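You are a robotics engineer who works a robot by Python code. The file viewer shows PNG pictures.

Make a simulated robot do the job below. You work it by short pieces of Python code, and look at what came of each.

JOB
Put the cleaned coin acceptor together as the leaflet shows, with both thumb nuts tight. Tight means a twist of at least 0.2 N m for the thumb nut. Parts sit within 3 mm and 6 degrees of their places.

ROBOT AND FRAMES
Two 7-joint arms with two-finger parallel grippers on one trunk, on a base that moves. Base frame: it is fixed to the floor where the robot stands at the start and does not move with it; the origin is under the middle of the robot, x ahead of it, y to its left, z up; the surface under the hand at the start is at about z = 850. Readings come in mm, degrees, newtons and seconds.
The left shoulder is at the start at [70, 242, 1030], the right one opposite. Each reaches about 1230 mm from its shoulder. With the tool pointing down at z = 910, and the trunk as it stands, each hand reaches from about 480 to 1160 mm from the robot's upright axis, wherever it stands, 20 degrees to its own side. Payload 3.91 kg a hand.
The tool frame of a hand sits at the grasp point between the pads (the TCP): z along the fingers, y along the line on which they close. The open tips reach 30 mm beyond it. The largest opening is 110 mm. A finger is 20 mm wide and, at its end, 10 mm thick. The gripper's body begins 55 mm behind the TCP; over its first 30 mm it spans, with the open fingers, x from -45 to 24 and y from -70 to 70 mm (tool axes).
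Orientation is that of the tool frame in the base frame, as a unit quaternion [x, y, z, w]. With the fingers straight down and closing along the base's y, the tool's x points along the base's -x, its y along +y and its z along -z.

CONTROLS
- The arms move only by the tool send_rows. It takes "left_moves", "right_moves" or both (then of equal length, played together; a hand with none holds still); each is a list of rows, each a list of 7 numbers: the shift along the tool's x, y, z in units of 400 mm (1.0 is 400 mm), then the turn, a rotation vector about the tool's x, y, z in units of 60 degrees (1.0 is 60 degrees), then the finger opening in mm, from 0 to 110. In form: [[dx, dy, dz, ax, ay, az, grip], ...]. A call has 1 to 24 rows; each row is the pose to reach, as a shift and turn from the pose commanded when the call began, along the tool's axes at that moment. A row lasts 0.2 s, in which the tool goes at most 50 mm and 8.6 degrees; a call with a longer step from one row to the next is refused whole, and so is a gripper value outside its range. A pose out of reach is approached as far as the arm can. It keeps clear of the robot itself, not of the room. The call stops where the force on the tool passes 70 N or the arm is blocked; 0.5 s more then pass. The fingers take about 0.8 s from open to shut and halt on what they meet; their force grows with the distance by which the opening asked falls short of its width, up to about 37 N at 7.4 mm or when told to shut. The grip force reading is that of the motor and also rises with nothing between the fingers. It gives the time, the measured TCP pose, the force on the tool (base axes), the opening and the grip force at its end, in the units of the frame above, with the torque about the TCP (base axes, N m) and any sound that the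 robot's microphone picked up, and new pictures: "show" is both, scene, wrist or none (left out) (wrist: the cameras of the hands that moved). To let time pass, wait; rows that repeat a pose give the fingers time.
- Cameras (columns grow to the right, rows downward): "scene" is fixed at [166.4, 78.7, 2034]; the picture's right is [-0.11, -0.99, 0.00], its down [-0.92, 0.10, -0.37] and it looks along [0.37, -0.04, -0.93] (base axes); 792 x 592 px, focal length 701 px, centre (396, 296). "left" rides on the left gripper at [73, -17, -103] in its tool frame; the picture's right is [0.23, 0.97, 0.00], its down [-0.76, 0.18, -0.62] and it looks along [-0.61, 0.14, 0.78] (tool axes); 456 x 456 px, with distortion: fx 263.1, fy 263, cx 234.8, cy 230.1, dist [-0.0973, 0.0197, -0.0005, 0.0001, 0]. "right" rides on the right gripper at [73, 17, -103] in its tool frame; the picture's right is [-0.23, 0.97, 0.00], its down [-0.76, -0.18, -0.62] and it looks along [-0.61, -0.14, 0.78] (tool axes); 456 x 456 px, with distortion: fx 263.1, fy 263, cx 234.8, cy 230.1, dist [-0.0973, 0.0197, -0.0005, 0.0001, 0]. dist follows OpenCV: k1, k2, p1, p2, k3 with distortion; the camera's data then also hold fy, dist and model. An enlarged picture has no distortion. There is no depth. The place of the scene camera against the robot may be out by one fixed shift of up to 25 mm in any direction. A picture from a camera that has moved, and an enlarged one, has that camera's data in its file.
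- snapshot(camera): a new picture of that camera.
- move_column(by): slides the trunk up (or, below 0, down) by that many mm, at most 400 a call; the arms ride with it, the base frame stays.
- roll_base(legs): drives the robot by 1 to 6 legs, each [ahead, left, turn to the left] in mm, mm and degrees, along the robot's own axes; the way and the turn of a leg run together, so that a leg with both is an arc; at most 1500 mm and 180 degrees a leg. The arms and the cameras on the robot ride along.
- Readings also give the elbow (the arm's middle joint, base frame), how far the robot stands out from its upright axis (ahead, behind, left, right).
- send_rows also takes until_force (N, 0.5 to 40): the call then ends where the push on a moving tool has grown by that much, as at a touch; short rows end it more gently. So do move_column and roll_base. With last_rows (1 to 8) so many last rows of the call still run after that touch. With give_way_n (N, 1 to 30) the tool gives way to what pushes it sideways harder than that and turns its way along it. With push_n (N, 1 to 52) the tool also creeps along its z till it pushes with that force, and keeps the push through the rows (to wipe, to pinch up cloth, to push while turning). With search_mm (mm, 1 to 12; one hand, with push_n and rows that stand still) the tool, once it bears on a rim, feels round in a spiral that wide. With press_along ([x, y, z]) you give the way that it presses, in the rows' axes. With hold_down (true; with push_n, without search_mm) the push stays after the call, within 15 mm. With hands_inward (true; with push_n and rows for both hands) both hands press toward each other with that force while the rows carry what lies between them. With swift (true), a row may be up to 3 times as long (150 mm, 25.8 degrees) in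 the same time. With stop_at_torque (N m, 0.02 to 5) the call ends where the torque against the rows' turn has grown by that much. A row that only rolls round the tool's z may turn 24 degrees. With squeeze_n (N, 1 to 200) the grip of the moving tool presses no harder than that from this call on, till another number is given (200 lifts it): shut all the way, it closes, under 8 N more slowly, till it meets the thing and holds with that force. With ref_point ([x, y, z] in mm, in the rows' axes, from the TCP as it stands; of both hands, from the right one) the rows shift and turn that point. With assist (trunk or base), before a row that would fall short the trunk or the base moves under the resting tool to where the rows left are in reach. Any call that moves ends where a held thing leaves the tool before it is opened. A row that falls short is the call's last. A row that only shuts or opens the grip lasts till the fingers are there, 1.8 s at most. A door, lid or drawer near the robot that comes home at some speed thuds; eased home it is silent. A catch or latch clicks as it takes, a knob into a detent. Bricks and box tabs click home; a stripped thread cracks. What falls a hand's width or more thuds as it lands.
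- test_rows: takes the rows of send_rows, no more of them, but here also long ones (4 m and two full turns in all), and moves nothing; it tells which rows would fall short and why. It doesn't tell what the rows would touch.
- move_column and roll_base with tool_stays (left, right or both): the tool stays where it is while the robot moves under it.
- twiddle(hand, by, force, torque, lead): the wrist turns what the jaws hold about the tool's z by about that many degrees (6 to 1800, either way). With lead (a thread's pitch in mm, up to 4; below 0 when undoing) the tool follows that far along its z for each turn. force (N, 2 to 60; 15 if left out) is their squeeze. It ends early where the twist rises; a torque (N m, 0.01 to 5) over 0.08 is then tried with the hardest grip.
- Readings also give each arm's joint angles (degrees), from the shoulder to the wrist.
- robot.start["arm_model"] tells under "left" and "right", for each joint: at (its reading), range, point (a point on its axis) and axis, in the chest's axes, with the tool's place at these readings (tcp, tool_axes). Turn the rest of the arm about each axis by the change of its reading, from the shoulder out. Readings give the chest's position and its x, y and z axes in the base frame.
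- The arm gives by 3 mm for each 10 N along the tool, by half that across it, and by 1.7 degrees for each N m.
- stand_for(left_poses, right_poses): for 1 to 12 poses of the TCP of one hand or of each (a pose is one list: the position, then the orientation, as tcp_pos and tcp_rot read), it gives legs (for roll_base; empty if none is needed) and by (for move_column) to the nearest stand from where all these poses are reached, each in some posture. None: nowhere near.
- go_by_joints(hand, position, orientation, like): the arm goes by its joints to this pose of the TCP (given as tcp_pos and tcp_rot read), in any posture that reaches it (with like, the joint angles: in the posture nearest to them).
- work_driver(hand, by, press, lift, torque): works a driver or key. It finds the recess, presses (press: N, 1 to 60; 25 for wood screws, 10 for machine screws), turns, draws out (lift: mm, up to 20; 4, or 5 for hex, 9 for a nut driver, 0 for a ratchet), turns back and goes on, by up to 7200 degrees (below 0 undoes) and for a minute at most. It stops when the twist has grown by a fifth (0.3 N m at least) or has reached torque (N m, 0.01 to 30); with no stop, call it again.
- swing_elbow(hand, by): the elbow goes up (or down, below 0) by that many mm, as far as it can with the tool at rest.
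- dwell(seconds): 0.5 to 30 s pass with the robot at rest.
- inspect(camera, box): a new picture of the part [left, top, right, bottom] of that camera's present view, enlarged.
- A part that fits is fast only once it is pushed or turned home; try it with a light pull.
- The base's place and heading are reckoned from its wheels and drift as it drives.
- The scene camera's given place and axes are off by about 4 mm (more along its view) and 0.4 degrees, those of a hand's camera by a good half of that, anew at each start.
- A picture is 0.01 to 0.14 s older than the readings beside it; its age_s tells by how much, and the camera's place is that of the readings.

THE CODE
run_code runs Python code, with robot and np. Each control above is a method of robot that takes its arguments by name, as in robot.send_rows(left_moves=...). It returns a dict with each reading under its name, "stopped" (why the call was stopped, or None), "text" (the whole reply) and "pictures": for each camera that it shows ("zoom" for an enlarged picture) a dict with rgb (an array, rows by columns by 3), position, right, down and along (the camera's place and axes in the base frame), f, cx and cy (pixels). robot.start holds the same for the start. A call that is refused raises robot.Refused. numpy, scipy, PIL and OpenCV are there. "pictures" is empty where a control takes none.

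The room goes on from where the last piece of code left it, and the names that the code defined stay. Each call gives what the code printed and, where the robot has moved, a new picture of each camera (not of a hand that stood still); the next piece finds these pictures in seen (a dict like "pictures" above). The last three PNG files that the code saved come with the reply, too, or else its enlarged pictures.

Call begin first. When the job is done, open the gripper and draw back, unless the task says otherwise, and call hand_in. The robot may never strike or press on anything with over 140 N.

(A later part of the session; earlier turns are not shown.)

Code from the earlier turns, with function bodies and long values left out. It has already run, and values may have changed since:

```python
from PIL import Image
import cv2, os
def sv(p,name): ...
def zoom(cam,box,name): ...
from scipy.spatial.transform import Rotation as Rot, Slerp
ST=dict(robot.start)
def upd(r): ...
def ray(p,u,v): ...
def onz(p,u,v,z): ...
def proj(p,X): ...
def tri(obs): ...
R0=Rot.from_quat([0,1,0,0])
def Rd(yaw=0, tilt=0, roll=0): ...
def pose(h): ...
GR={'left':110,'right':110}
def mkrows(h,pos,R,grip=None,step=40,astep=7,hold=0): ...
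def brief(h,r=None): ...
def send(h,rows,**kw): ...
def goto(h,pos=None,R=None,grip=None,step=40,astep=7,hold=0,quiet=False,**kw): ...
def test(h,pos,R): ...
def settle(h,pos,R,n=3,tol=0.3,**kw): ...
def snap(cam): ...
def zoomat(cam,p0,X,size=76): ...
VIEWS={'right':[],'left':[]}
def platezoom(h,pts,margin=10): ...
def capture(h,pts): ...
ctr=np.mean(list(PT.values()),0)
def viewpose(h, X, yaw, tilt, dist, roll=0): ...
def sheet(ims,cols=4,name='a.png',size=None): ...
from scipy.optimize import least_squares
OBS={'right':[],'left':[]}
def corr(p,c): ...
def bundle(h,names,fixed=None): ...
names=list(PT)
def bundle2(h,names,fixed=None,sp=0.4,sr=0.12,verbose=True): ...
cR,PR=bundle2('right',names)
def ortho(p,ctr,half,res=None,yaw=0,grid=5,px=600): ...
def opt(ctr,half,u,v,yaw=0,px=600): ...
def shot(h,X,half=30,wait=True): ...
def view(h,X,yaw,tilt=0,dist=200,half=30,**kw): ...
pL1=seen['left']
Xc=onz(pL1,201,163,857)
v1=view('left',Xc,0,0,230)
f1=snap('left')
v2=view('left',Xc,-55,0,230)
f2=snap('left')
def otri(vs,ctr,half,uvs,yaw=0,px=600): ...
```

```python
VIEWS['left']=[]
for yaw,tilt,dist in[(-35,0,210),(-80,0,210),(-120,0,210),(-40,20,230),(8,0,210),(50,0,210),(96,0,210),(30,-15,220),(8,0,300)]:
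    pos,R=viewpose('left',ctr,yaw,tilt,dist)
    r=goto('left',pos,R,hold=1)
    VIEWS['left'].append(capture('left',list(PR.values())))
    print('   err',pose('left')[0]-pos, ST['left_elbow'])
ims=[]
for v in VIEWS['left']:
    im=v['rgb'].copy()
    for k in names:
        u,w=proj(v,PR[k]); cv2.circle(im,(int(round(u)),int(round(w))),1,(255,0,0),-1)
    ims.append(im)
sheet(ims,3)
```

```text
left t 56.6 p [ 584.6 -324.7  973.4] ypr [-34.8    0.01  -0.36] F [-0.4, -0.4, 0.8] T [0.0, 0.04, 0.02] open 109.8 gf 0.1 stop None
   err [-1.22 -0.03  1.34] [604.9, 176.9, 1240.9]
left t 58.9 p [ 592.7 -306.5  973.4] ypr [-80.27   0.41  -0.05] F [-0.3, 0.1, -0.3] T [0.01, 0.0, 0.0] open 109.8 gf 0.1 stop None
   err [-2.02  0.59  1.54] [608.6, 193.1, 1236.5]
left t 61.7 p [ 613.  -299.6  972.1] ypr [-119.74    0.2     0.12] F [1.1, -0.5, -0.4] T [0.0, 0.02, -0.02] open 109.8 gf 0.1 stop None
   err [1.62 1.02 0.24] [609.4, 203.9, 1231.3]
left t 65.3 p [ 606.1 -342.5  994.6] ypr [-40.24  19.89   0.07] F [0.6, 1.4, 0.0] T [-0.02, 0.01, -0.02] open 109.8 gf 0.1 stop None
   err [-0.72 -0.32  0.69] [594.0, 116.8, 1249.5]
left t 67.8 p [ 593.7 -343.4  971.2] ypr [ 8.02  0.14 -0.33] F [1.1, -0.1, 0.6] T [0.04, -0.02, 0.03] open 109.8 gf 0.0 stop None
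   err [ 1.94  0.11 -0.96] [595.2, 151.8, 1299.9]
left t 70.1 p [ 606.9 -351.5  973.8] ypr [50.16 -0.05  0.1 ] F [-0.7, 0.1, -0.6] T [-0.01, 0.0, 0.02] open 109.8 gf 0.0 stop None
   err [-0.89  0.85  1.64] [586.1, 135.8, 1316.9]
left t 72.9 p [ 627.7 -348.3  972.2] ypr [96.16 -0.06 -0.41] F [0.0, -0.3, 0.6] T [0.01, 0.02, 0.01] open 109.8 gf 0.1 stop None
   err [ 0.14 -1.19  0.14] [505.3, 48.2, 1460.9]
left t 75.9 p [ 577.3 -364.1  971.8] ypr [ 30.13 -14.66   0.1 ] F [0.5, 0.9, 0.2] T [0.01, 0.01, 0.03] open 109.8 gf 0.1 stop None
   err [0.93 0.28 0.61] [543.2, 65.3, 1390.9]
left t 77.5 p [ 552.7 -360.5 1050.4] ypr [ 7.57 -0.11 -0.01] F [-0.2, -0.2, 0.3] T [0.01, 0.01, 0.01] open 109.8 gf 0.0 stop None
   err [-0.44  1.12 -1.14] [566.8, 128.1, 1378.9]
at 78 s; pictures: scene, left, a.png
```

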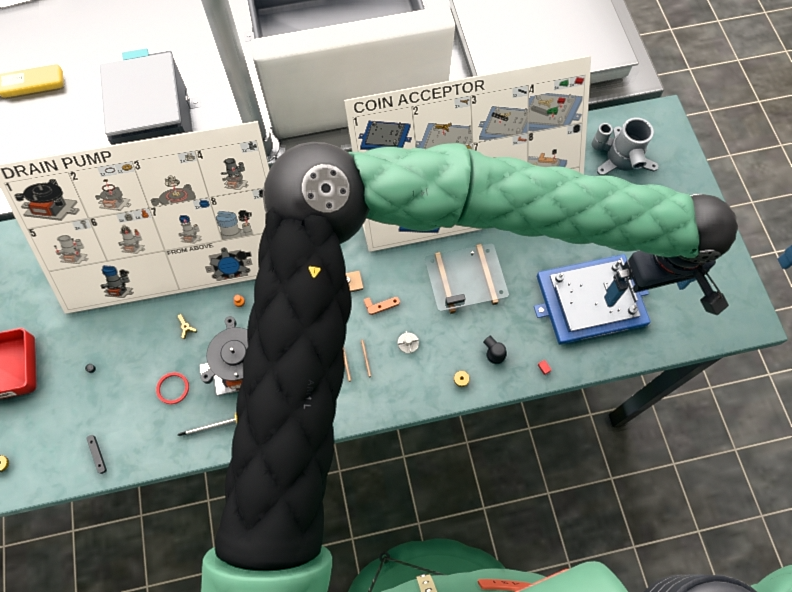

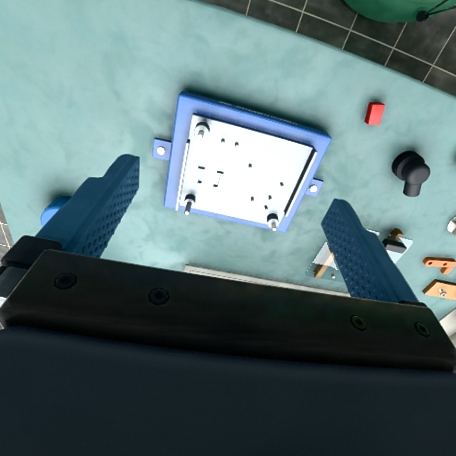

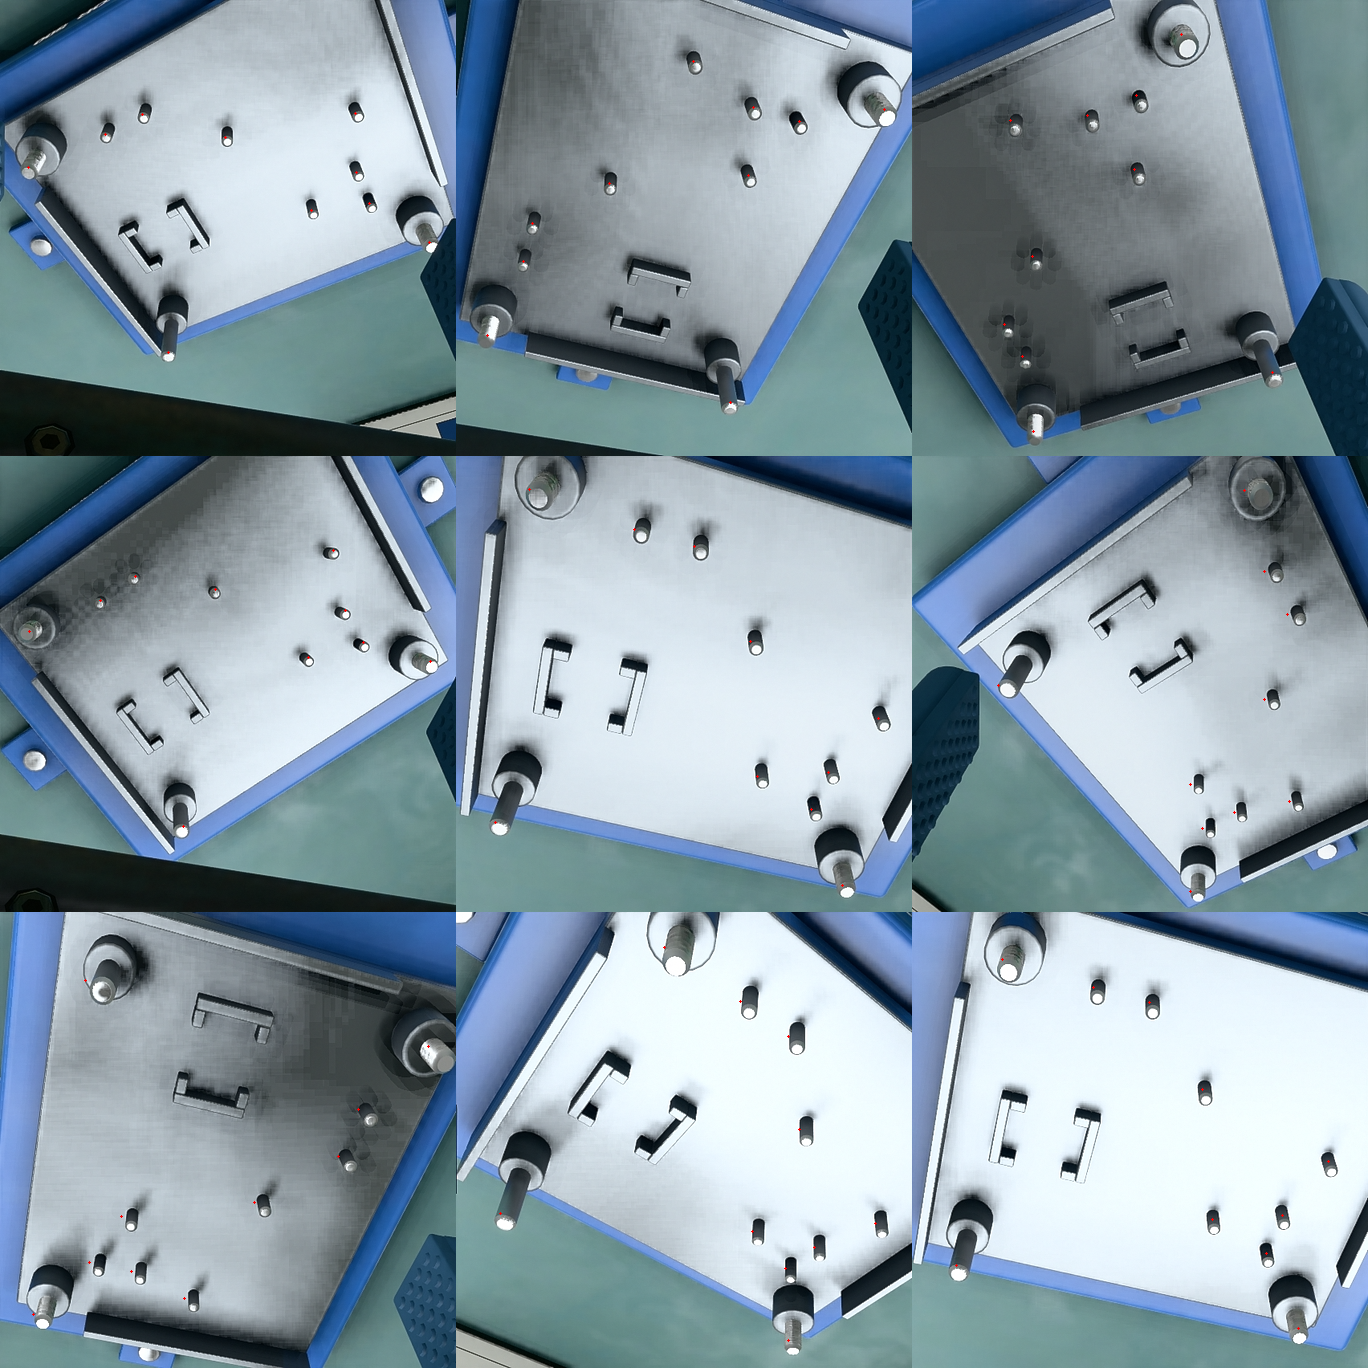

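```python
M=[dict(green2=(106,138),green1=(144,118),rail2=(227,141),rail1=(358,117),stopA=(359,176),stopB=(372,207),pivot=(313,214),studTL=(430,247),post=(168,356),studBR=(27,172)),
dict(rail1=(696,67),stopA=(756,114),stopB=(802,128),pivot=(750,181),rail2=(610,189),green1=(532,228),green2=(523,265),studTL=(887,117),post=(730,408),studBR=(486,340)),
dict(rail1=(1016,129),stopA=(1093,126),stopB=(1142,105),pivot=(1139,179),rail2=(1037,264),green1=(1009,331),green2=(1026,362),studTL=(1187,48),post=(1275,380),studBR=(1036,438)),
dict(rail1=(334,554),stopA=(346,615),stopB=(365,647),pivot=(310,662),rail2=(215,594),green1=(135,580),green2=(100,604),studTL=(431,667),post=(182,831),studBR=(27,632)),
dict(green2=(641,536),green1=(701,553),rail2=(756,649),rail1=(884,724),stopA=(834,778),stopB=(816,815),pivot=(763,782),studTL=(847,891),post=(499,829),studBR=(537,498)),
dict(green2=(1277,576),green1=(1300,620),rail2=(1274,704),rail1=(1299,806),stopA=(1242,817),stopB=(1210,833),pivot=(1199,789),studTL=(1198,897),post=(1007,689),studBR=(1261,494)),
dict(green2=(370,1119),green1=(350,1165),rail2=(265,1211),rail1=(193,1306),stopA=(140,1279),stopB=(98,1271),pivot=(131,1225),studTL=(42,1323),post=(102,992),studBR=(443,1062)),
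dict(green2=(749,1011),green1=(797,1048),rail2=(806,1139),rail1=(882,1231),stopA=(820,1254),stopB=(790,1277),pivot=(758,1239),studTL=(793,1349),post=(505,1222),studBR=(675,966)),
dict(green2=(1097,998),green1=(1153,1013),rail2=(1206,1099),rail1=(1331,1171),stopA=(1285,1224),stopB=(1268,1261),pivot=(1214,1228),studTL=(1300,1337),post=(958,1273),studBR=(1008,972))]
OBS['left']=[{k:(u-456*(i%3),v-456*(i//3)) for k,(u,v) in m.items()} for i,m in enumerate(M)]
cL,PL=bundle2('left',names)
for k in names: print(k,PL[k],PL[k]-PR[k], Rot.from_euler('z',-5.75,degrees=True).apply(PL[k]-PL['pivot']),Rot.from_euler('z',-5.75,degrees=True).apply(PR[k]-PR['pivot']))
```

```text
view [ 0.42  0.08  0.18  0.03 -0.12  0.  ] sd [0.21 0.11]
  view [ 0.49 -0.68  0.37 -0.14  0.01  0.11] sd [0.12 0.19]
  view [-0.61 -0.05  1.05 -0.11  0.1  -0.09] sd [0.12 0.12]
  view [ 0.08  0.85 -0.51  0.11  0.07  0.14] sd [0.19 0.2 ]
  view [-0.46 -0.28  0.31  0.1  -0.01 -0.07] sd [0.07 0.11]
  view [ 0.88  0.21 -0.78 -0.08 -0.07 -0.  ] sd [0.1  0.17]
  view [ 0.41 -0.08 -0.05 -0.04 -0.   -0.01] sd [0.17 0.13]
  view [-0.24 -0.15 -0.13  0.05 -0.03 -0.05] sd [0.08 0.21]
  view [-0.96  0.1  -0.43  0.    0.19 -0.01] sd [0.13 0.12]
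c [-1.89 -2.4   1.29 -0.27  0.07  0.04] +- [0.51 0.75 1.35 0.1  0.15 0.19] cost 177.17163006396615 150
rail1 [ 599.8  -287.19  889.12] [-0.82 -1.16  3.05] [-27.31  26.73  -0.21] [-27.84  27.02   0.18]
stopA [ 620.73 -292.12  889.35] [-1.13 -1.21  3.14] [-6.98 19.72  0.02] [-7.18 20.03  0.31]
stopB [ 634.93 -290.68  889.22] [-1.34 -1.18  3.39] [ 7.3  19.73 -0.11] [ 7.29 19.99 -0.06]
pivot [ 629.65 -311.04  889.33] [-1.37 -0.92  3.44] [0. 0. 0.] [0. 0. 0.]
rail2 [ 592.04 -329.82  889.3 ] [-0.74 -0.59  3.39] [-39.3  -14.92  -0.03] [-39.96 -15.19   0.01]
green1 [ 574.65 -352.01  889.35] [-0.56  0.01  3.4 ] [-58.83 -35.25   0.02] [-59.74 -36.1    0.06]
green2 [ 576.07 -366.72  889.25] [-0.66  0.18  3.14] [-58.89 -50.03  -0.08] [-59.7  -51.06   0.22]
studBR [ 572.35 -390.05  903.84] [-0.98  1.05  4.25] [-64.93 -72.87  14.51] [-65.51 -74.79  13.7 ]
studTL [ 647.88 -275.62  904.56] [-1.66 -1.71  3.37] [21.68 33.42 15.23] [22.06 34.18 15.3 ]
post [ 656.4  -379.58  911.84] [-2.19 -0.09  2.97] [ 19.75 -70.87  22.51] [ 20.48 -71.78  22.98]
at 78 s; pictures: none, as the robot has not moved
```

```python
def bundle3(sp=0.5,sr=0.1):
    allv=[(h,v,o) for h in('right','left') for v,o in zip(VIEWS[h],OBS[h])]; n=len(allv)
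    def unpack(x): return {'right':x[:6],'left':x[6:12]},x[12:12+6*n].reshape(n,6),x[12+6*n:].reshape(-1,3)
    def res(x,det=False):
        c,D,P=unpack(x); out=[]
        for (h,v,o),d in zip(allv,D):
            q=corr(v,c[h]); t=v['tcp'][0]; dR=Rot.from_rotvec(np.radians(d[3:])); e=[]
            for k,uv in o.items():
                X=dR.inv().apply(P[names.index(k)]-t-d[:3])+t; e.append((proj(q,X)-uv)*210/q['f'])
            e=np.array(e); out+=list(e.ravel()/0.16)
            if det: print(h,'view',d,'sd',e.std(0))
        return np.r_[out,x[:3]/2.5,x[3:6]/0.25,x[6:9]/2.5,x[9:12]/0.25,(D[:,:3]/sp).ravel(),(D[:,3:]/sr).ravel()]
    x0=np.r_[np.zeros(12+6*n),np.array([PR[k] for k in names]).ravel()]
    s=least_squares(res,x0); res(s.x,True)
    c,D,P=unpack(s.x); cov=np.linalg.inv(s.jac.T@s.jac); print(c,'+-',np.sqrt(np.diag(cov))[:12],np.sqrt(np.diag(cov))[-3:],'cost',s.cost*2,len(s.fun)-len(s.x))
    return c,dict(zip(names,P))
CAL,PJ=bundle3()
for k in names: print(k,PJ[k],Rot.from_euler('z',-5.75,degrees=True).apply(PJ[k]-PJ['pivot']))
```

```text
right view [-0.85 -0.31 -0.24  0.03  0.03 -0.04] sd [0.12 0.1 ]
right view [-0.12  0.2  -0.45 -0.01  0.   -0.08] sd [0.12 0.14]
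right view [-0.8   0.24  0.33  0.02  0.06  0.01] sd [0.15 0.16]
right view [-0.3  -0.91  0.85 -0.1   0.    0.1 ] sd [0.1  0.09]
right view [-0.25 -0.6   0.7  -0.06  0.12  0.01] sd [0.2  0.27]
right view [-0.59 -0.54  0.06 -0.02 -0.06  0.07] sd [0.17 0.27]
right view [ 0.15 -0.   -0.44  0.01 -0.01 -0.01] sd [0.17 0.15]
right view [-0.08  0.93 -0.51  0.1  -0.01 -0.05] sd [0.16 0.11]
left view [ 0.72  0.33  0.02  0.04 -0.11  0.  ] sd [0.24 0.11]
left view [ 0.78 -0.38  0.27 -0.06  0.02  0.12] sd [0.12 0.15]
left view [-0.2   0.45  1.19 -0.01  0.06 -0.08] sd [0.12 0.12]
left view [ 0.76  0.81 -0.54  0.03  0.02  0.13] sd [0.19 0.22]
left view [-0.15 -0.15  0.22  0.08 -0.02 -0.08] sd [0.07 0.11]
left view [ 1.49  0.4  -1.09 -0.08 -0.04  0.01] sd [0.1  0.18]
left view [ 1.17  0.02 -0.09 -0.05  0.03  0.  ] sd [0.15 0.16]
left view [-0.46 -0.46 -0.23  0.05 -0.05 -0.08] sd [0.09 0.27]
left view [-1.25 -0.02 -0.07  0.01  0.09 -0.01] sd [0.07 0.1 ]
{'right': array([-0.89,  0.24,  0.32, -0.07,  0.08,  0.05]), 'left': array([-1.98, -3.19,  0.24, -0.3 ,  0.1 ,  0.03])} +- [0.48 0.64 1.08 0.09 0.13 0.14 0.43 0.61 1.07 0.08 0.12 0.13] [0.31 0.32 0.81] cost 427.6644832705223 302
rail1 [ 600.15 -286.39  887.  ] [-27.65  27.04  -0.08]
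stopA [ 621.34 -291.37  887.24] [-7.07 19.97  0.16]
stopB [ 635.72 -289.94  887.01] [ 7.38 19.95 -0.07]
pivot [ 630.38 -310.53  887.08] [0. 0. 0.]
rail2 [ 592.24 -329.51  887.01] [-39.84 -15.07  -0.06]
green1 [ 574.62 -352.05  887.13] [-59.64 -35.73   0.06]
green2 [ 576.09 -366.96  887.13] [-59.67 -50.71   0.05]
studBR [ 572.4  -390.67  901.58] [-65.71 -73.93  14.51]
studTL [ 648.95 -274.52  902.3 ] [22.09 33.96 15.22]
post [ 657.55 -379.92  909.93] [ 20.09 -71.77  22.85]
at 78 s; pictures: none, as the robot has not moved
```

```python
PY=5.75; PO=np.array([630.45,-310.45,0]); RP=Rot.from_euler('z',PY,degrees=True)
def W(x,y,z): return PO+RP.apply([x,y,z])
def toP(X): return RP.inv().apply(np.array(X)-PO)
ZP=887.0
MODP=dict(rail1=(-27.75,27.1,ZP),stopA=(-7.2,20,ZP),stopB=(7.3,20,ZP),pivot=(0,0,ZP),rail2=(-40,-15.1,ZP),green1=(-59.9,-35.9,ZP),green2=(-59.9,-50.9,ZP),studBR=(-65.9,-74.1,ZP+14.9),studTL=(22.1,34.05,ZP+14.9),post=(20.1,-72,ZP+22.9))
MOD={k:W(*v) for k,v in MODP.items()}
def shiftcam(q,d,t):
    dR=Rot.from_rotvec(np.radians(d[3:])); o=dict(q)
    o['position']=dR.apply(q['position']-t)+t+d[:3]
    for k in('right','down','along'): o[k]=dR.apply(q[k])
    return o
def pnp(q,obs,sp=1.0,sr=0.15,sig=0.12,verbose=True,model=None):
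    model=model or MOD
    t=q['tcp'][0]
    def res(d):
        o=shiftcam(q,d,t); e=[(proj(o,model[k])-uv)*((model[k]-o['position'])@o['along'])/o['f']/sig for k,uv in obs.items()]
        return np.r_[np.ravel(e),d[:3]/sp,d[3:]/sr]
    s=least_squares(res,np.zeros(6))
    if verbose: print('pnp d',s.x,'res mm',(s.fun[:-6]*sig).std().round(3),'max',np.abs(s.fun[:-6]*sig).max().round(2))
    o=shiftcam(q,s.x,t); o['d']=s.x; return o
VC={h:[pnp(corr(v,CAL[h]),o) for v,o in zip(VIEWS[h],OBS[h])] for h in('left','right')}
c0=W(-15,-55,883)
vs=[VC['left'][4],VC['left'][1],VC['left'][6],VC['right'][1]]
sheet([ortho(v,c0,25,yaw=PY) for v in vs],2)
```

```text
pnp d [ 0.39  0.44  0.37 -0.01 -0.14  0.04] res mm 0.186 max 0.43
pnp d [ 0.83  0.    0.66 -0.17  0.17  0.14] res mm 0.136 max 0.29
pnp d [-0.12  0.86  1.91 -0.    0.09 -0.06] res mm 0.11 max 0.22
pnp d [ 0.99  0.85 -0.1   0.01  0.22  0.16] res mm 0.21 max 0.53
pnp d [-0.32 -0.31  0.54  0.12  0.01 -0.06] res mm 0.117 max 0.33
pnp d [ 1.54  0.25 -0.83 -0.11  0.07  0.  ] res mm 0.181 max 0.37
pnp d [ 1.46 -0.09  0.14 -0.1   0.2  -0.01] res mm 0.136 max 0.27
pnp d [-0.53 -0.53 -0.04  0.01  0.   -0.07] res mm 0.199 max 0.56
pnp d [-1.96 -0.    0.47 -0.06 -0.03  0.  ] res mm 0.125 max 0.22
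pnp d [-1.14 -0.31  0.2   0.04  0.05  0.  ] res mm 0.131 max 0.28
pnp d [-0.29  0.15 -0.19 -0.06  0.01 -0.07] res mm 0.182 max 0.41
pnp d [-1.    0.28  0.96  0.05  0.05  0.04] res mm 0.172 max 0.32
pnp d [-0.64 -0.64  1.31 -0.14 -0.06  0.16] res mm 0.082 max 0.13
pnp d [-0.02 -0.17  1.01 -0.19  0.28 -0.  ] res mm 0.274 max 0.8
pnp d [-0.38 -0.17  0.65 -0.12 -0.1   0.06] res mm 0.212 max 0.42
pnp d [ 0.04  0.41 -0.38 -0.12  0.   -0.08] res mm 0.171 max 0.35
pnp d [-0.56  1.74 -0.16 -0.14 -0.07 -0.13] res mm 0.165 max 0.41
at 78 s; pictures: a.png
```

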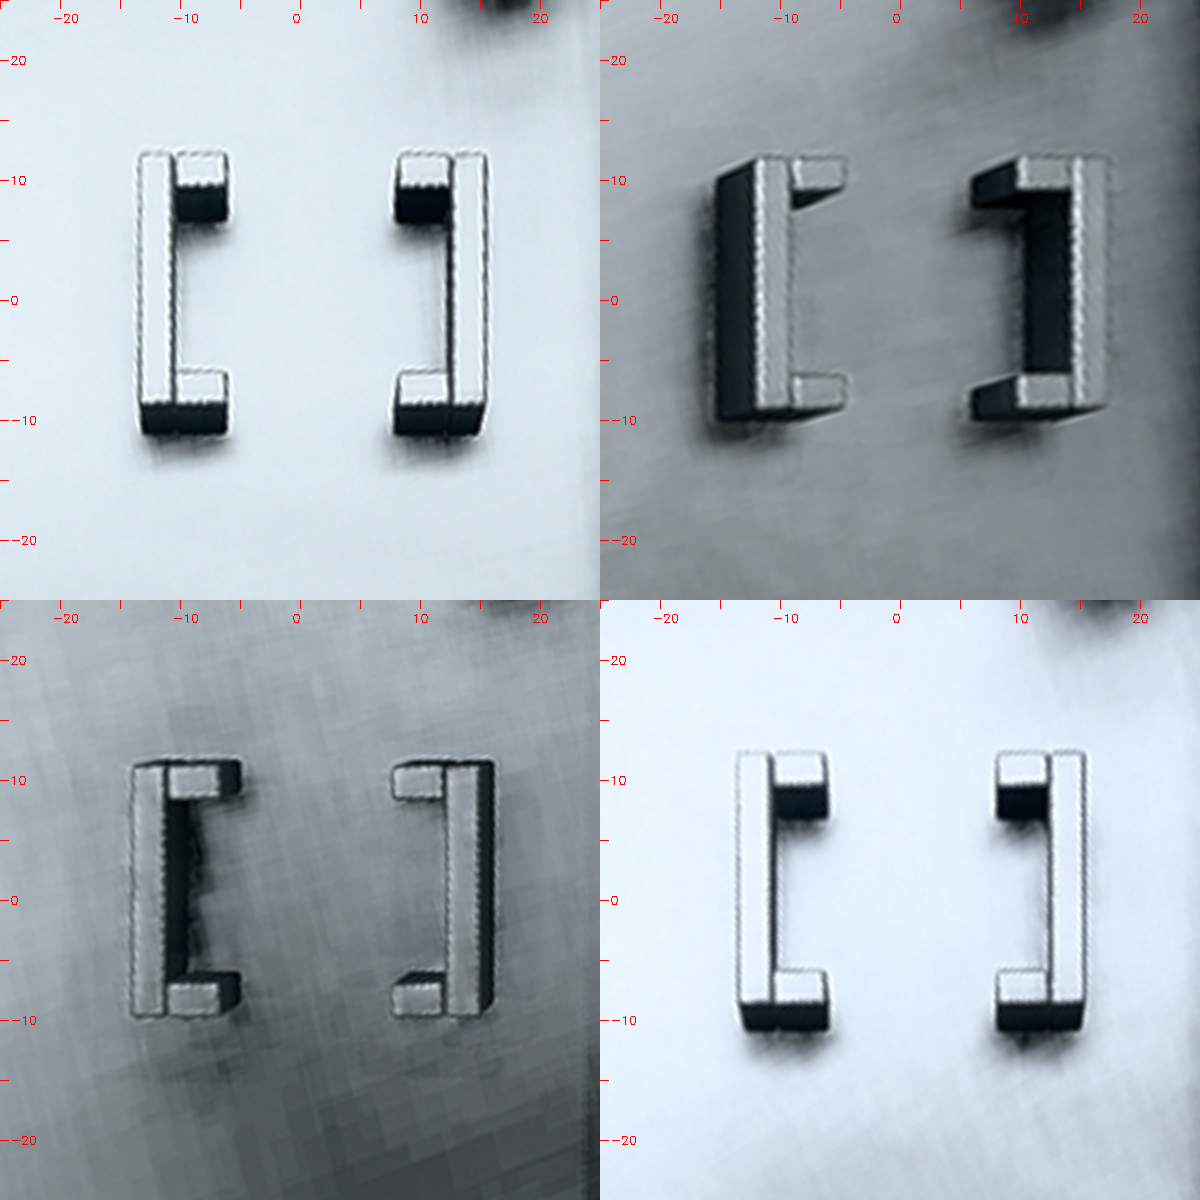

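```python
def otri2(vs,ctr,half,uvs,yaw=0,px=600):
    obs=[]
    for v,uv in zip(vs,uvs):
        if uv is None: continue
        X=opt(ctr,half,uv[0]%px,uv[1]%px,yaw,px); obs.append((v,*proj(v,X)))
    return tri(obs)
for n,uvs in[('outer TL',[(139,151),(755,155),(133,766),(737,750)]),('outer BR',[(488,403),(1110,407),(479,1018),(1085,1003)]),('inner TL',[(175,185),(791,190),(167,799),(773,784)]),('inner BR',[(452,370),(1072,372),(444,984),(1051,970)]),('lugTL',[(226,185),(847,190),(219,799),(827,784)]),('lugBR',[(398,370),(1017,372),(392,984),(997,970)]),('bottom',[(140,435),(715,421),None,(741,1032)]),('bottom2',[(394,435),(972,421),None,(996,1032)])]:
    X,e=otri2(vs,c0,25,uvs,PY); print(n,toP(X),e)
c1=W(-22,-20,890)
sheet([ortho(v,c1,75,yaw=PY,px=750) for v in [VC['left'][8],VC['left'][3]]],2)
```

```text
outer TL [ -3.64 -41.73 884.87] [0.08 0.1  0.12 0.1 ]
outer BR [-24.54 -70.47 885.28] [0.16 0.22 0.12 0.16]
inner TL [ -6.45 -44.66 884.91] [0.09 0.04 0.03 0.06]
inner BR [-21.7  -67.57 885.05] [0.17 0.25 0.06 0.11]
lugTL [ -6.52 -49.03 885.11] [0.19 0.13 0.12 0.05]
lugBR [-21.68 -63.16 884.93] [0.15 0.24 0.05 0.1 ]
bottom [-24.65 -41.55 879.8 ] [0.14 0.15 0.06]
bottom2 [-24.73 -63.11 880.03] [0.17 0.19 0.03]
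at 78 s; pictures: a.png
```

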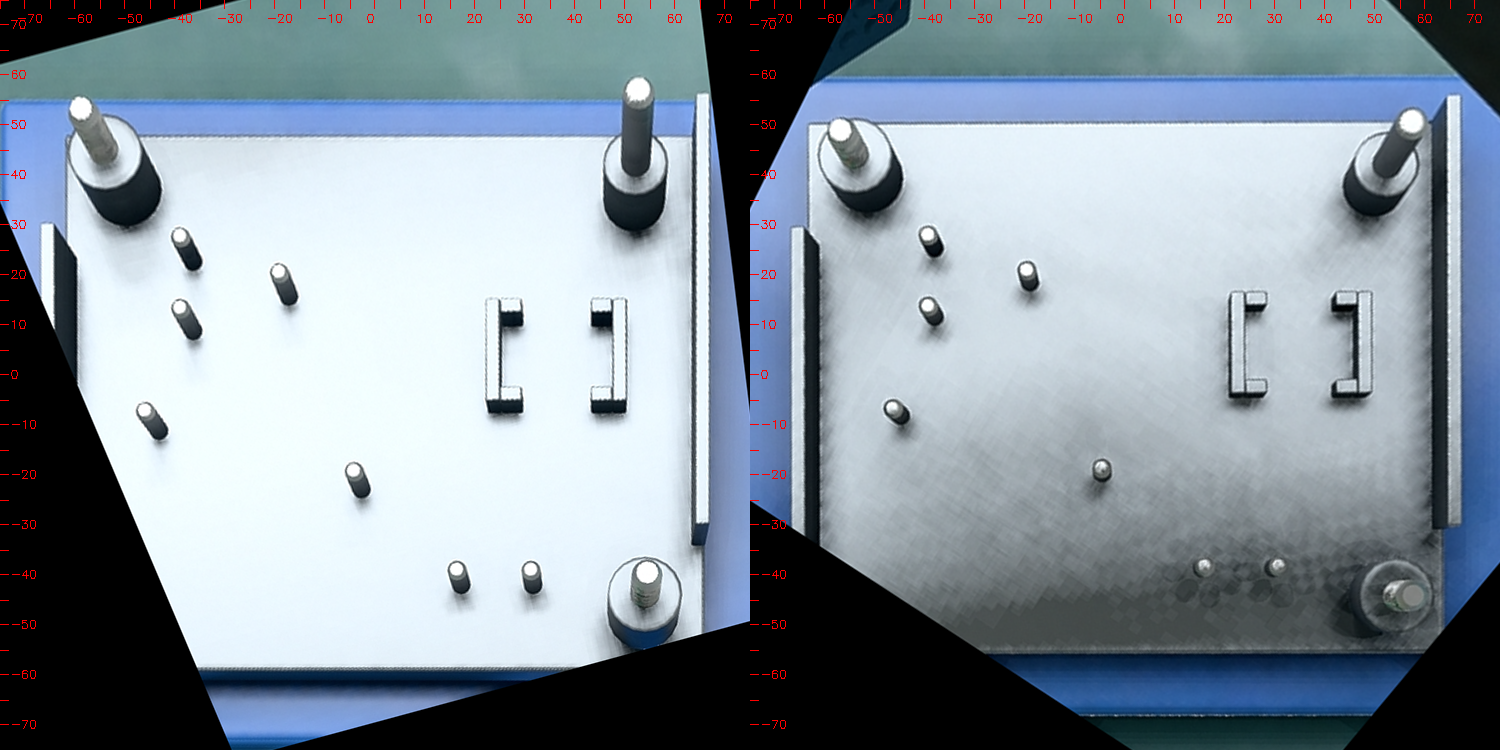

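```python
def grip(h,g,n=1,**kw):
    r=send(h,[[0,0,0,0,0,0,g]]*n,**kw); return r
def toolcam(h,p):
    # camera dict in tool frame from the calibrated mount
    t,R=p['tcp']; q=dict(p); q['position']=R.inv().apply(p['position']-t)
    for k in('right','down','along'): q[k]=R.inv().apply(p[k])
    return q
FV=[]
for g in(70,40,14):
    grip('left',g); upd(robot.dwell(seconds=0.5)); brief('left')
    z=robot.inspect(camera='left',box=[155,100,315,260])['pictures']['zoom']; z['tcp']=pose('left'); z['g']=ST['left_opening']
    FV.append(toolcam('left',corr(z,CAL['left'])))
ims=[]
for q in FV:
    im=cv2.resize(q['rgb'],None,fx=1.5,fy=1.5,interpolation=cv2.INTER_CUBIC)
    for s in(-1,1):
        for x in(-10,10):
            for dy in(0,10):
                u,v=proj(q,[x,s*(q['g']/2+dy),30])*1.5+.25; cv2.circle(im,(int(round(u)),int(round(v))),2,(255,0,0),-1)
    ims.append(im)
sheet(ims,3)
print(FV[0]['position'],FV[0]['along'])
```

```text
left t 79.3 p [ 553.2 -360.6 1050.4] ypr [7.68 0.   0.  ] F [-0.2, 0.2, 0.4] T [0.0, 0.01, 0.01] open 69.8 gf 0.1 stop None
left t 80.6 p [ 552.3 -360.8 1050.2] ypr [ 7.68 -0.46  0.08] F [-0.4, 0.9, 0.3] T [-0.01, 0.0, 0.0] open 39.9 gf 0.1 stop None
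left t 82.0 p [ 552.7 -360.9 1049.9] ypr [ 7.68 -0.34 -0.14] F [0.8, -0.5, 0.2] T [0.01, 0.01, -0.02] open 14.1 gf 0.1 stop None
[  74.2   -20.55 -100.32] [-0.61  0.15  0.78]
at 82 s; pictures: scene, left
```

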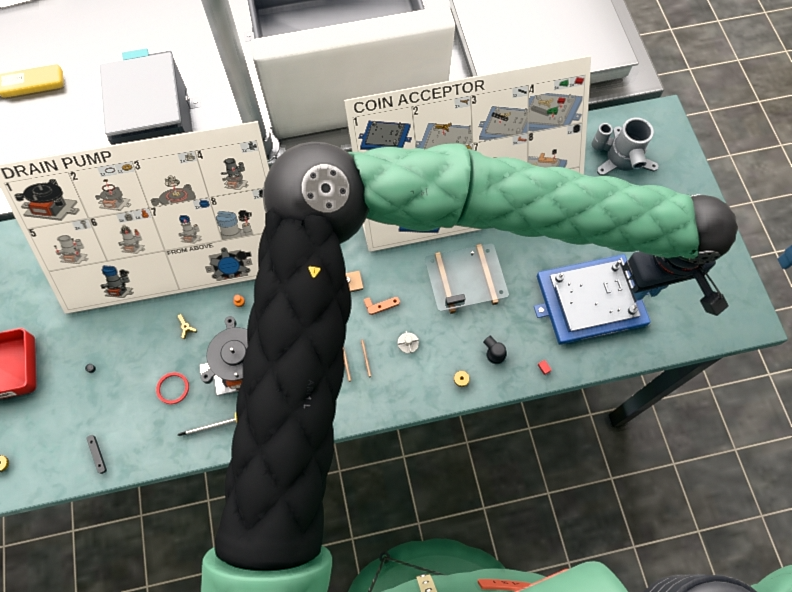

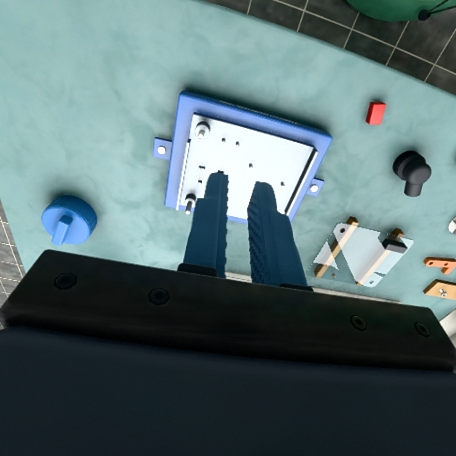

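View /workdir/runs/start0/a.png

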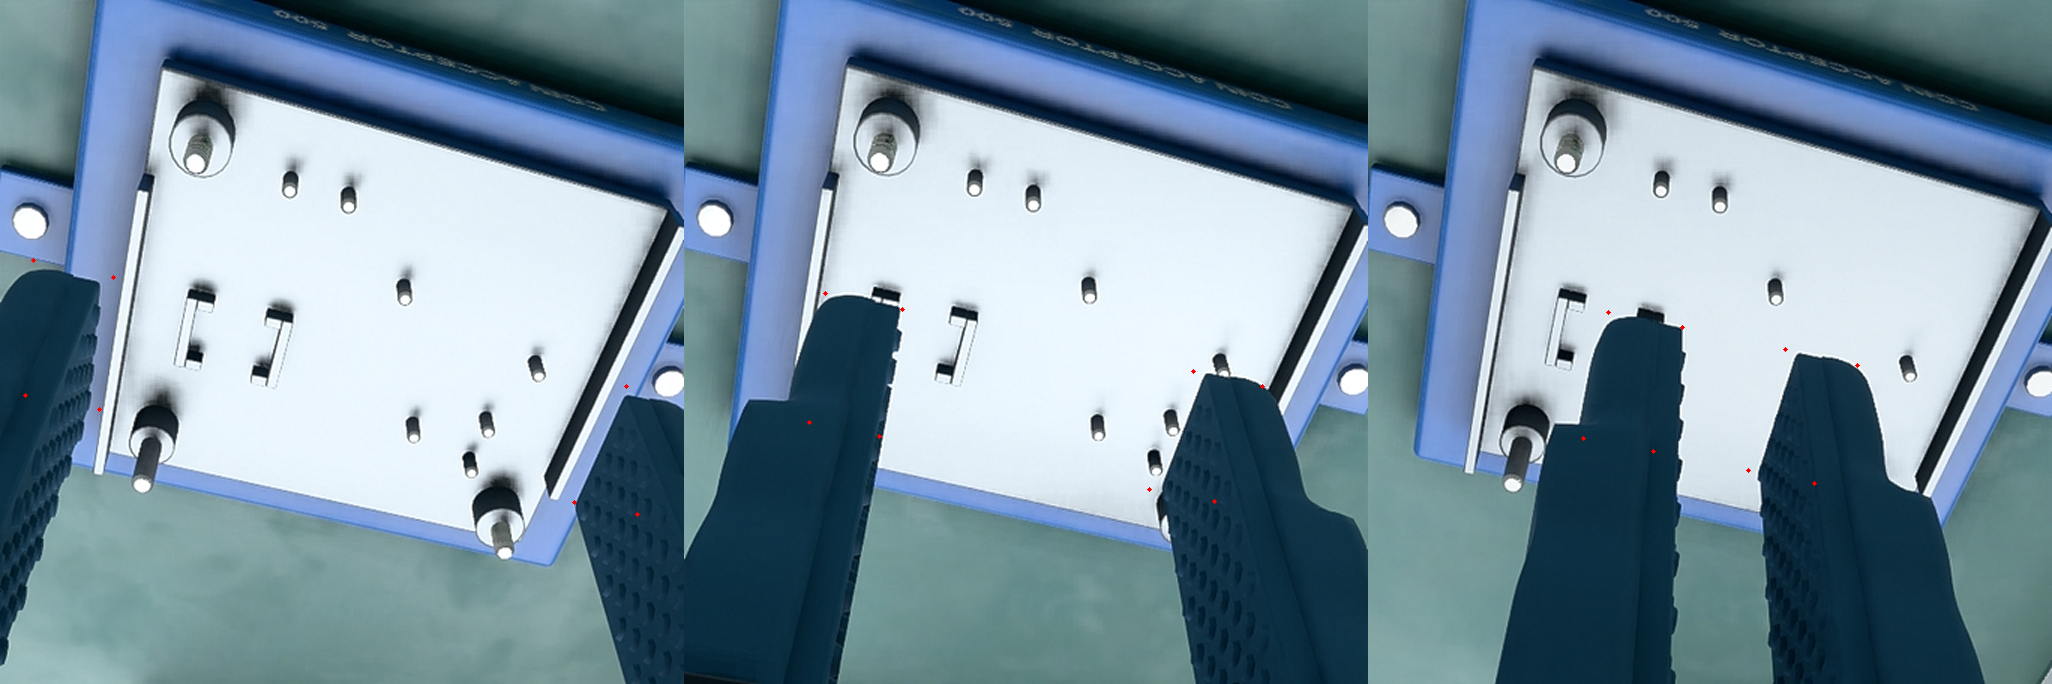

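```python
CMD={h:pose(h) for h in('left','right')}
def blend(h,g=0.25):
    p,R=CMD[h]; pm,Rm=pose(h); dp=pm-p; dr=(Rm*R.inv()).as_rotvec()
    if np.linalg.norm(dp)>4 or np.degrees(np.linalg.norm(dr))>1.5: print('  large tracking error',dp,np.degrees(dr)); g=1
    CMD[h]=(p+g*dp,Rot.from_rotvec(g*dr)*R)
def mv(h,pos=None,R=None,grip=None,step=40,astep=7,hold=1,g=0.25,quiet=False,**kw):
    p0,Rc=CMD[h]
    pos=p0 if pos is None else np.array(pos,float); R=Rc if R is None else R
    gg=GR[h] if grip is None else grip
    rv=np.degrees((Rc.inv()*R).as_rotvec())
    n=max(1,int(np.ceil(np.linalg.norm(pos-p0)/step)),int(np.ceil(np.linalg.norm(rv)/astep)))
    way=[(p0+(pos-p0)*i/n,Rc*Rot.from_rotvec(np.radians(rv*i/n))) for i in range(1,n+1)]
    way+=[way[-1]]*hold
    while way:
        part,way=way[:24],way[24:]; p0,Rc=CMD[h]
        rows=[list(Rc.inv().apply(p-p0)/400)+list(np.degrees((Rc.inv()*Q).as_rotvec())/60)+[gg] for p,Q in part]
        r=send(h,rows,**kw)
        if r['stopped']:
            CMD[h]=pose(h); break
        CMD[h]=part[-1]
    if not r['stopped'] and g: blend(h,g)
    if not quiet or r['stopped']: brief(h)
    return r
def rel(h,d=(0,0,0),dyaw=0,**kw):
    kw.setdefault('g',0)
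    return mv(h,CMD[h][0]+np.array(d,float),Rot.from_euler('z',dyaw,degrees=True)*CMD[h][1],**kw)
def view(h,X,yaw,tilt=0,dist=200,half=30,**kw):
    pos,R=viewpose(h,X,yaw,tilt,dist)
    mv(h,pos,R,**kw); return shot(h,X,half)
_sheet=sheet
def sheet(ims,cols=3,name='a.png',size=None):
    _sheet(ims,cols,name,size); im=Image.open(name)
    if max(im.size)>1900: print('sheet too large',im.size)
v1c,v2c=corr(v1,CAL['left']),corr(v2,CAL['left'])
def retri(a,b):
    X1=opt(Xc,30,*a); X2=opt(Xc,30,b[0]-600,b[1]); return tri([(v1c,*proj(v1,X1)),(v2c,*proj(v2,X2))])
for n,a,b in[('hub',(291,311),(934,289)),('tailL',(157,85),(797,60)),('tailR',(208,60),(849,37)),('armA2bot',(480,472),(1073,445)),('armB1bot',(240,561),(835,533))]: print(n,*retri(a,b))
mv('left',[580,-100,1060],Rd(10),grip=30)
mv('left',[600,200,1060],Rd(20))
mv('left',[640,410,1020],Rd(24.4)); print(ST['left_elbow'])
```

```text
hub [643.73 406.71 860.49] [0.67 0.67]
tailL [666.22 419.95 860.06] [0.73 0.73]
tailR [668.45 414.92 860.27] [0.66 0.66]
armA2bot [632.36 388.93 850.21] [0.62 0.62]
armB1bot [623.09 413.47 850.67] [0.67 0.67]
  large tracking error [ 1.3 -4.  -2.1] [ 0.01 -0.11 -0.13]
left t 84.0 p [ 581.3 -104.  1057.9] ypr [ 9.87 -0.11 -0.01] F [0.3, -0.6, 0.7] T [-0.01, -0.01, 0.0] open 30.0 gf 0.0 stop None
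  large tracking error [-1.7  4.1  0.5] [0.21 0.15 0.15]
left t 86.2 p [ 598.3  204.1 1060.5] ypr [20.15  0.07  0.25] F [0.2, 0.1, -0.7] T [-0.01, -0.01, -0.02] open 30.0 gf 0.0 stop None
left t 88.0 p [ 638.5  410.4 1022.1] ypr [24.24  0.07 -0.34] F [0.0, 0.0, 0.2] T [0.02, 0.02, -0.04] open 30.0 gf 0.0 stop None
[258.5, 742.9, 1277.6]
at 88 s; pictures: scene, left
```

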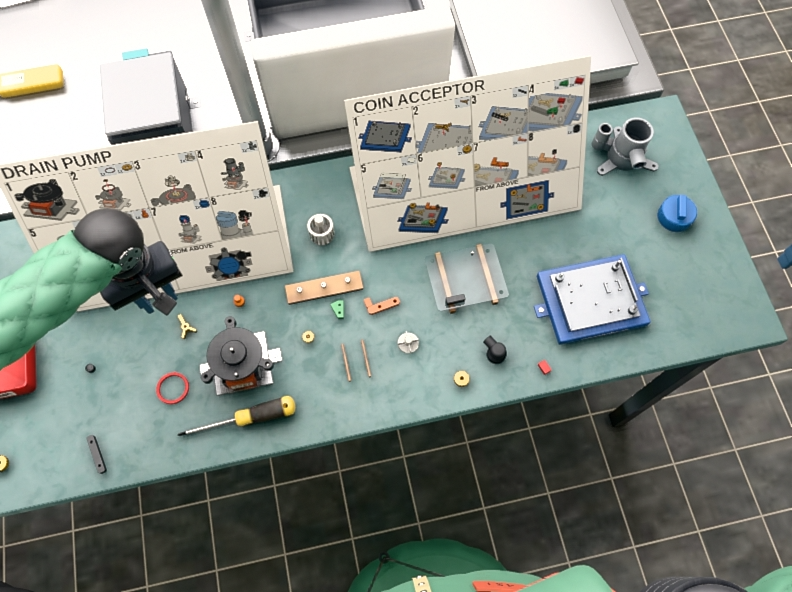

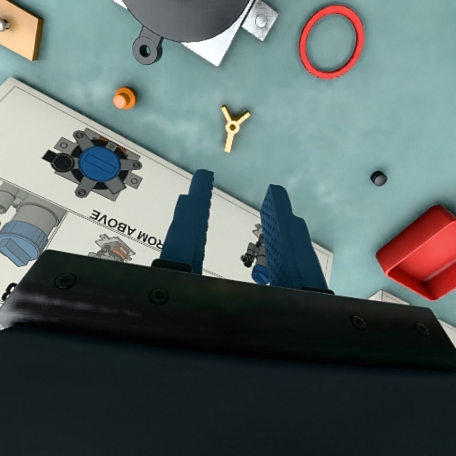

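```python
hub=np.array([643.7,406.7,860.5]); yaw=24.4
def dirv(a): return np.array([np.cos(np.radians(a)),np.sin(np.radians(a)),0])
g0=hub+6.2*dirv(yaw)
mv('left',[g0[0],g0[1],960],Rd(yaw),grip=26)
mv('left',[g0[0],g0[1],905],Rd(yaw),step=20)
def tshot(h,half=25,X=None):
    t,R=pose(h)
    if X is None: X=t+R.apply([0,0,30])
    return shot(h,X,half)
def tortho(h,q,ztool,half=25,px=700,ctr=(0,0),marks=()):
    # flat view in the tool frame, on the plane at ztool; up = -x tool, right = -y tool
    t=toolcam(h,q); Rf=R0.as_matrix()
    o=dict(t); o['position']=Rf@t['position']
    for k in('right','down','along'): o[k]=Rf@t[k]
    im=ortho(o,[-ctr[0],ctr[1],-ztool],half,px=px)
    return im
def tpt(u,v,ztool,half=25,px=700,ctr=(0,0)):
    res=2*half/px; return np.array([ctr[0]+(v-(px-1)/2)*res,ctr[1]-(u-(px-1)/2)*res,ztool])
q=shot('left',hub,30)
zt=q['tcp'][0][2]-860.5
Image.fromarray(tortho('left',q,zt,30,600)).save('a.png')
```

```text
large tracking error [-3.75 -3.46 -0.2 ] [-0.22 -0.05 -0.16]
left t 89.1 p [645.6 405.8 959.8] ypr [24.24  0.05 -0.22] F [0.1, 1.0, 0.1] T [0.02, 0.01, 0.01] open 26.2 gf 0.1 stop None
left t 90.9 p [649.9 411.7 906.7] ypr [24.82  0.02 -0.11] F [-0.2, 0.2, -0.1] T [0.0, -0.04, -0.01] open 26.2 gf 0.0 stop None
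at 91 s; pictures: scene, left, a.png
```

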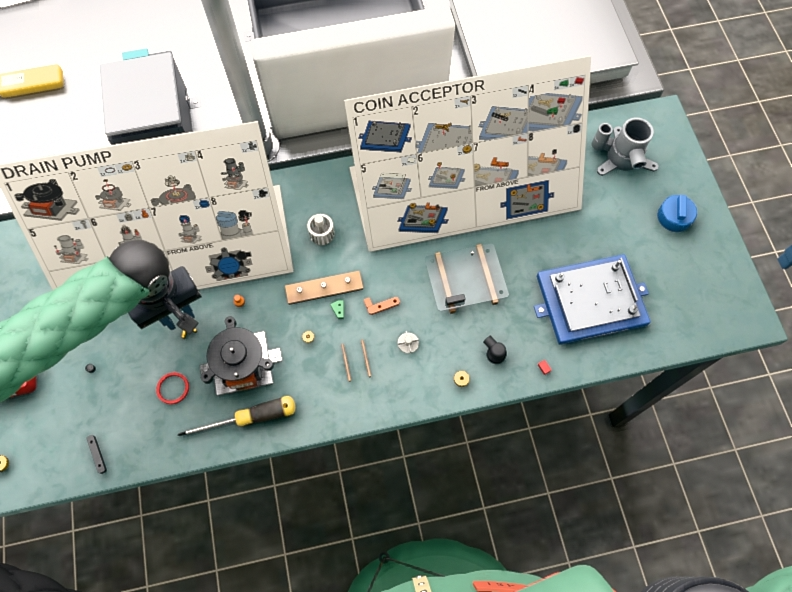

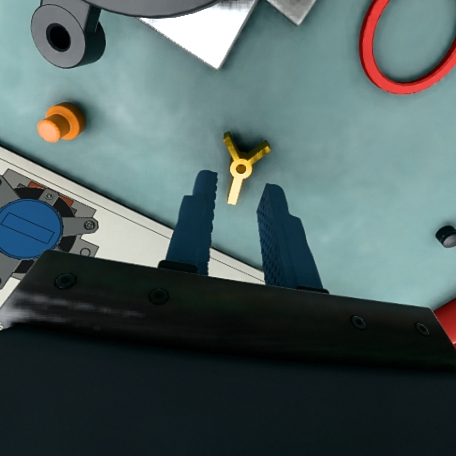

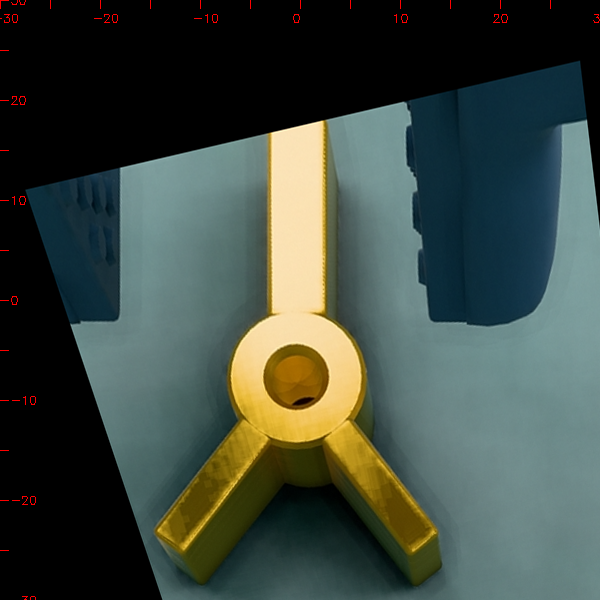

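```python
brief('left'); print(CMD['left'][0])
def trel(h,d=(0,0,0),dyaw=0,**kw):
    return rel(h,CMD[h][1].apply(d),dyaw,**kw)
trel('left',[1.5,0.4,0])
rel('left',[0,0,-15],step=10)
q=shot('left',hub,35); brief('left')
zt=q['tcp'][0][2]-860.5
Image.fromarray(tortho('left',q,zt,30,600)).save('a.png')
```

```text
left t 91.4 p [649.9 411.7 906.7] ypr [24.82  0.02 -0.11] F [-1.2, -0.7, 0.7] T [0.0, 0.01, -0.04] open 26.2 gf 0.0 stop None
[649.48 409.87 905.42]
left t 92.2 p [649.7 410.4 907. ] ypr [24.82  0.02 -0.11] F [-0.1, 0.0, -0.5] T [-0.02, -0.01, 0.05] open 26.2 gf 0.2 stop None
left t 93.1 p [648.5 412.2 889.8] ypr [24.82  0.02 -0.11] F [0.7, -0.2, 1.1] T [0.0, 0.02, -0.03] open 26.2 gf 0.0 stop None
left t 93.6 p [648.6 412.1 889.8] ypr [24.82  0.02 -0.11] F [0.2, -0.6, 0.4] T [0.0, 0.02, 0.01] open 26.2 gf 0.1 stop None
at 94 s; pictures: scene, left, a.png
```

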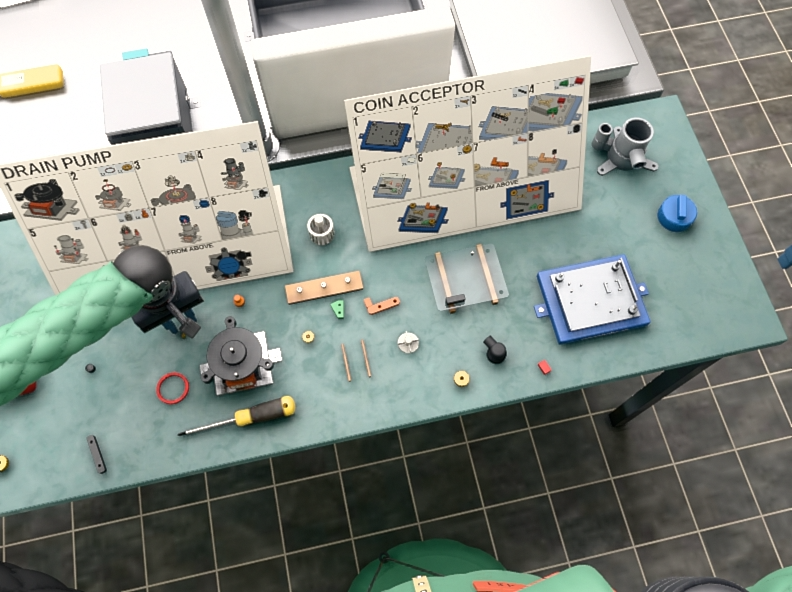

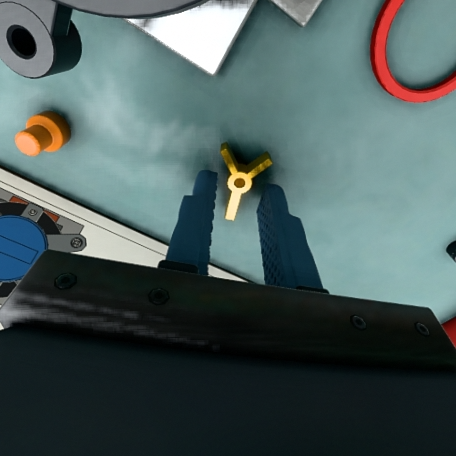

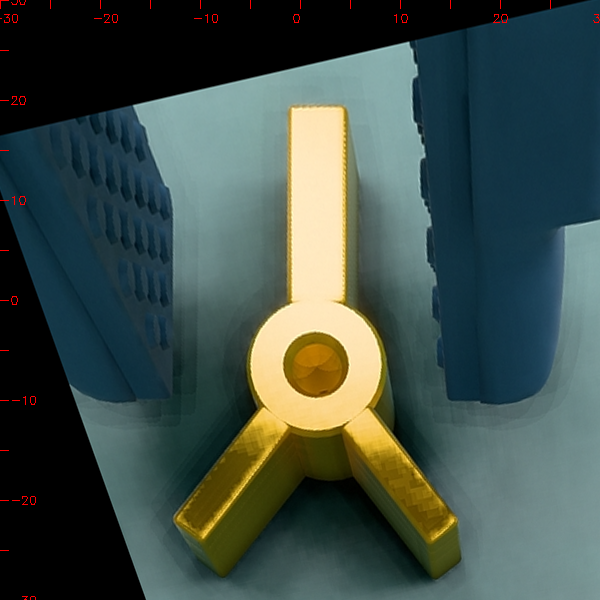

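```python
r=rel('left',[0,0,-14],step=1.0,until_force=3); print(r['stopped']); print(r['text'])
upd(robot.dwell(seconds=0.5)); brief('left')
```

```text
left t 96.9 p [649.6 412.4 879.9] ypr [24.82  0.02 -0.11] F [0.4, 0.5, 1.0] T [0.04, 0.02, 0.01] open 26.2 gf 0.1 stop stopped in row 14 (left hand): the force on the tool changed by as much as was asked; the commanded pose now lies on the row's line, as far along as the tool got
stopped in row 14 (left hand): the force on the tool changed by as much as was asked; the commanded pose now lies on the row's line, as far along as the tool got
clock: 96.9
left_tcp_pos: [649.6, 412.4, 879.9]
left_tcp_rot: [-0.215, 0.977, -0.001, 0.0]
left_force: [0.4, 0.5, 1.0]
left_torque: [0.04, 0.02, 0.01]
left_opening: 26.2
left_gripper_force: 0.1
left_joint angles: [104.9, 68.5, -122.2, 116.6, 86.5, -70.9, 71.9]
left_elbow: [297.9, 734.1, 1237.7]
right_tcp_pos: [564.6, -621.1, 1099.4]
right_tcp_rot: [-0.07, 0.998, 0.001, 0.001]
right_force: [0.4, -0.9, -0.1]
right_torque: [-0.01, 0.05, -0.01]
right_opening: 110.1
right_gripper_force: 0.0
right_joint angles: [90.6, 91.5, -79.5, 114.7, -85.5, 99.6, -164.4]
right_elbow: [91.4, -784.4, 1204.5]
left joints allow a turn about the tool's z of: [240.0, -100.0]
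trunk travel left (down, up): [-642.0, 298.0]
robot x, y, heading: [1.9, 0.3, -0.2]
stands out: [715.0, 270.0, 827.0, 863.0]
chest position: [8.1, -1.2, 1195.7]
chest axes: [[1.0, 0.0001, -0.0063], [-0.0001, 1.0, 0.0008], [0.0063, -0.0008, 1.0]]
stopped in row 14 (left hand): the force on the tool changed by as much as was asked; the commanded pose now lies on the row's line, as far along as the tool got
left t 97.5 p [649.5 412.3 879.9] ypr [24.82  0.02 -0.11] F [0.2, -0.4, 0.5] T [-0.01, -0.01, -0.01] open 26.2 gf 0.1 stop None
at 97 s; pictures: scene, left
```

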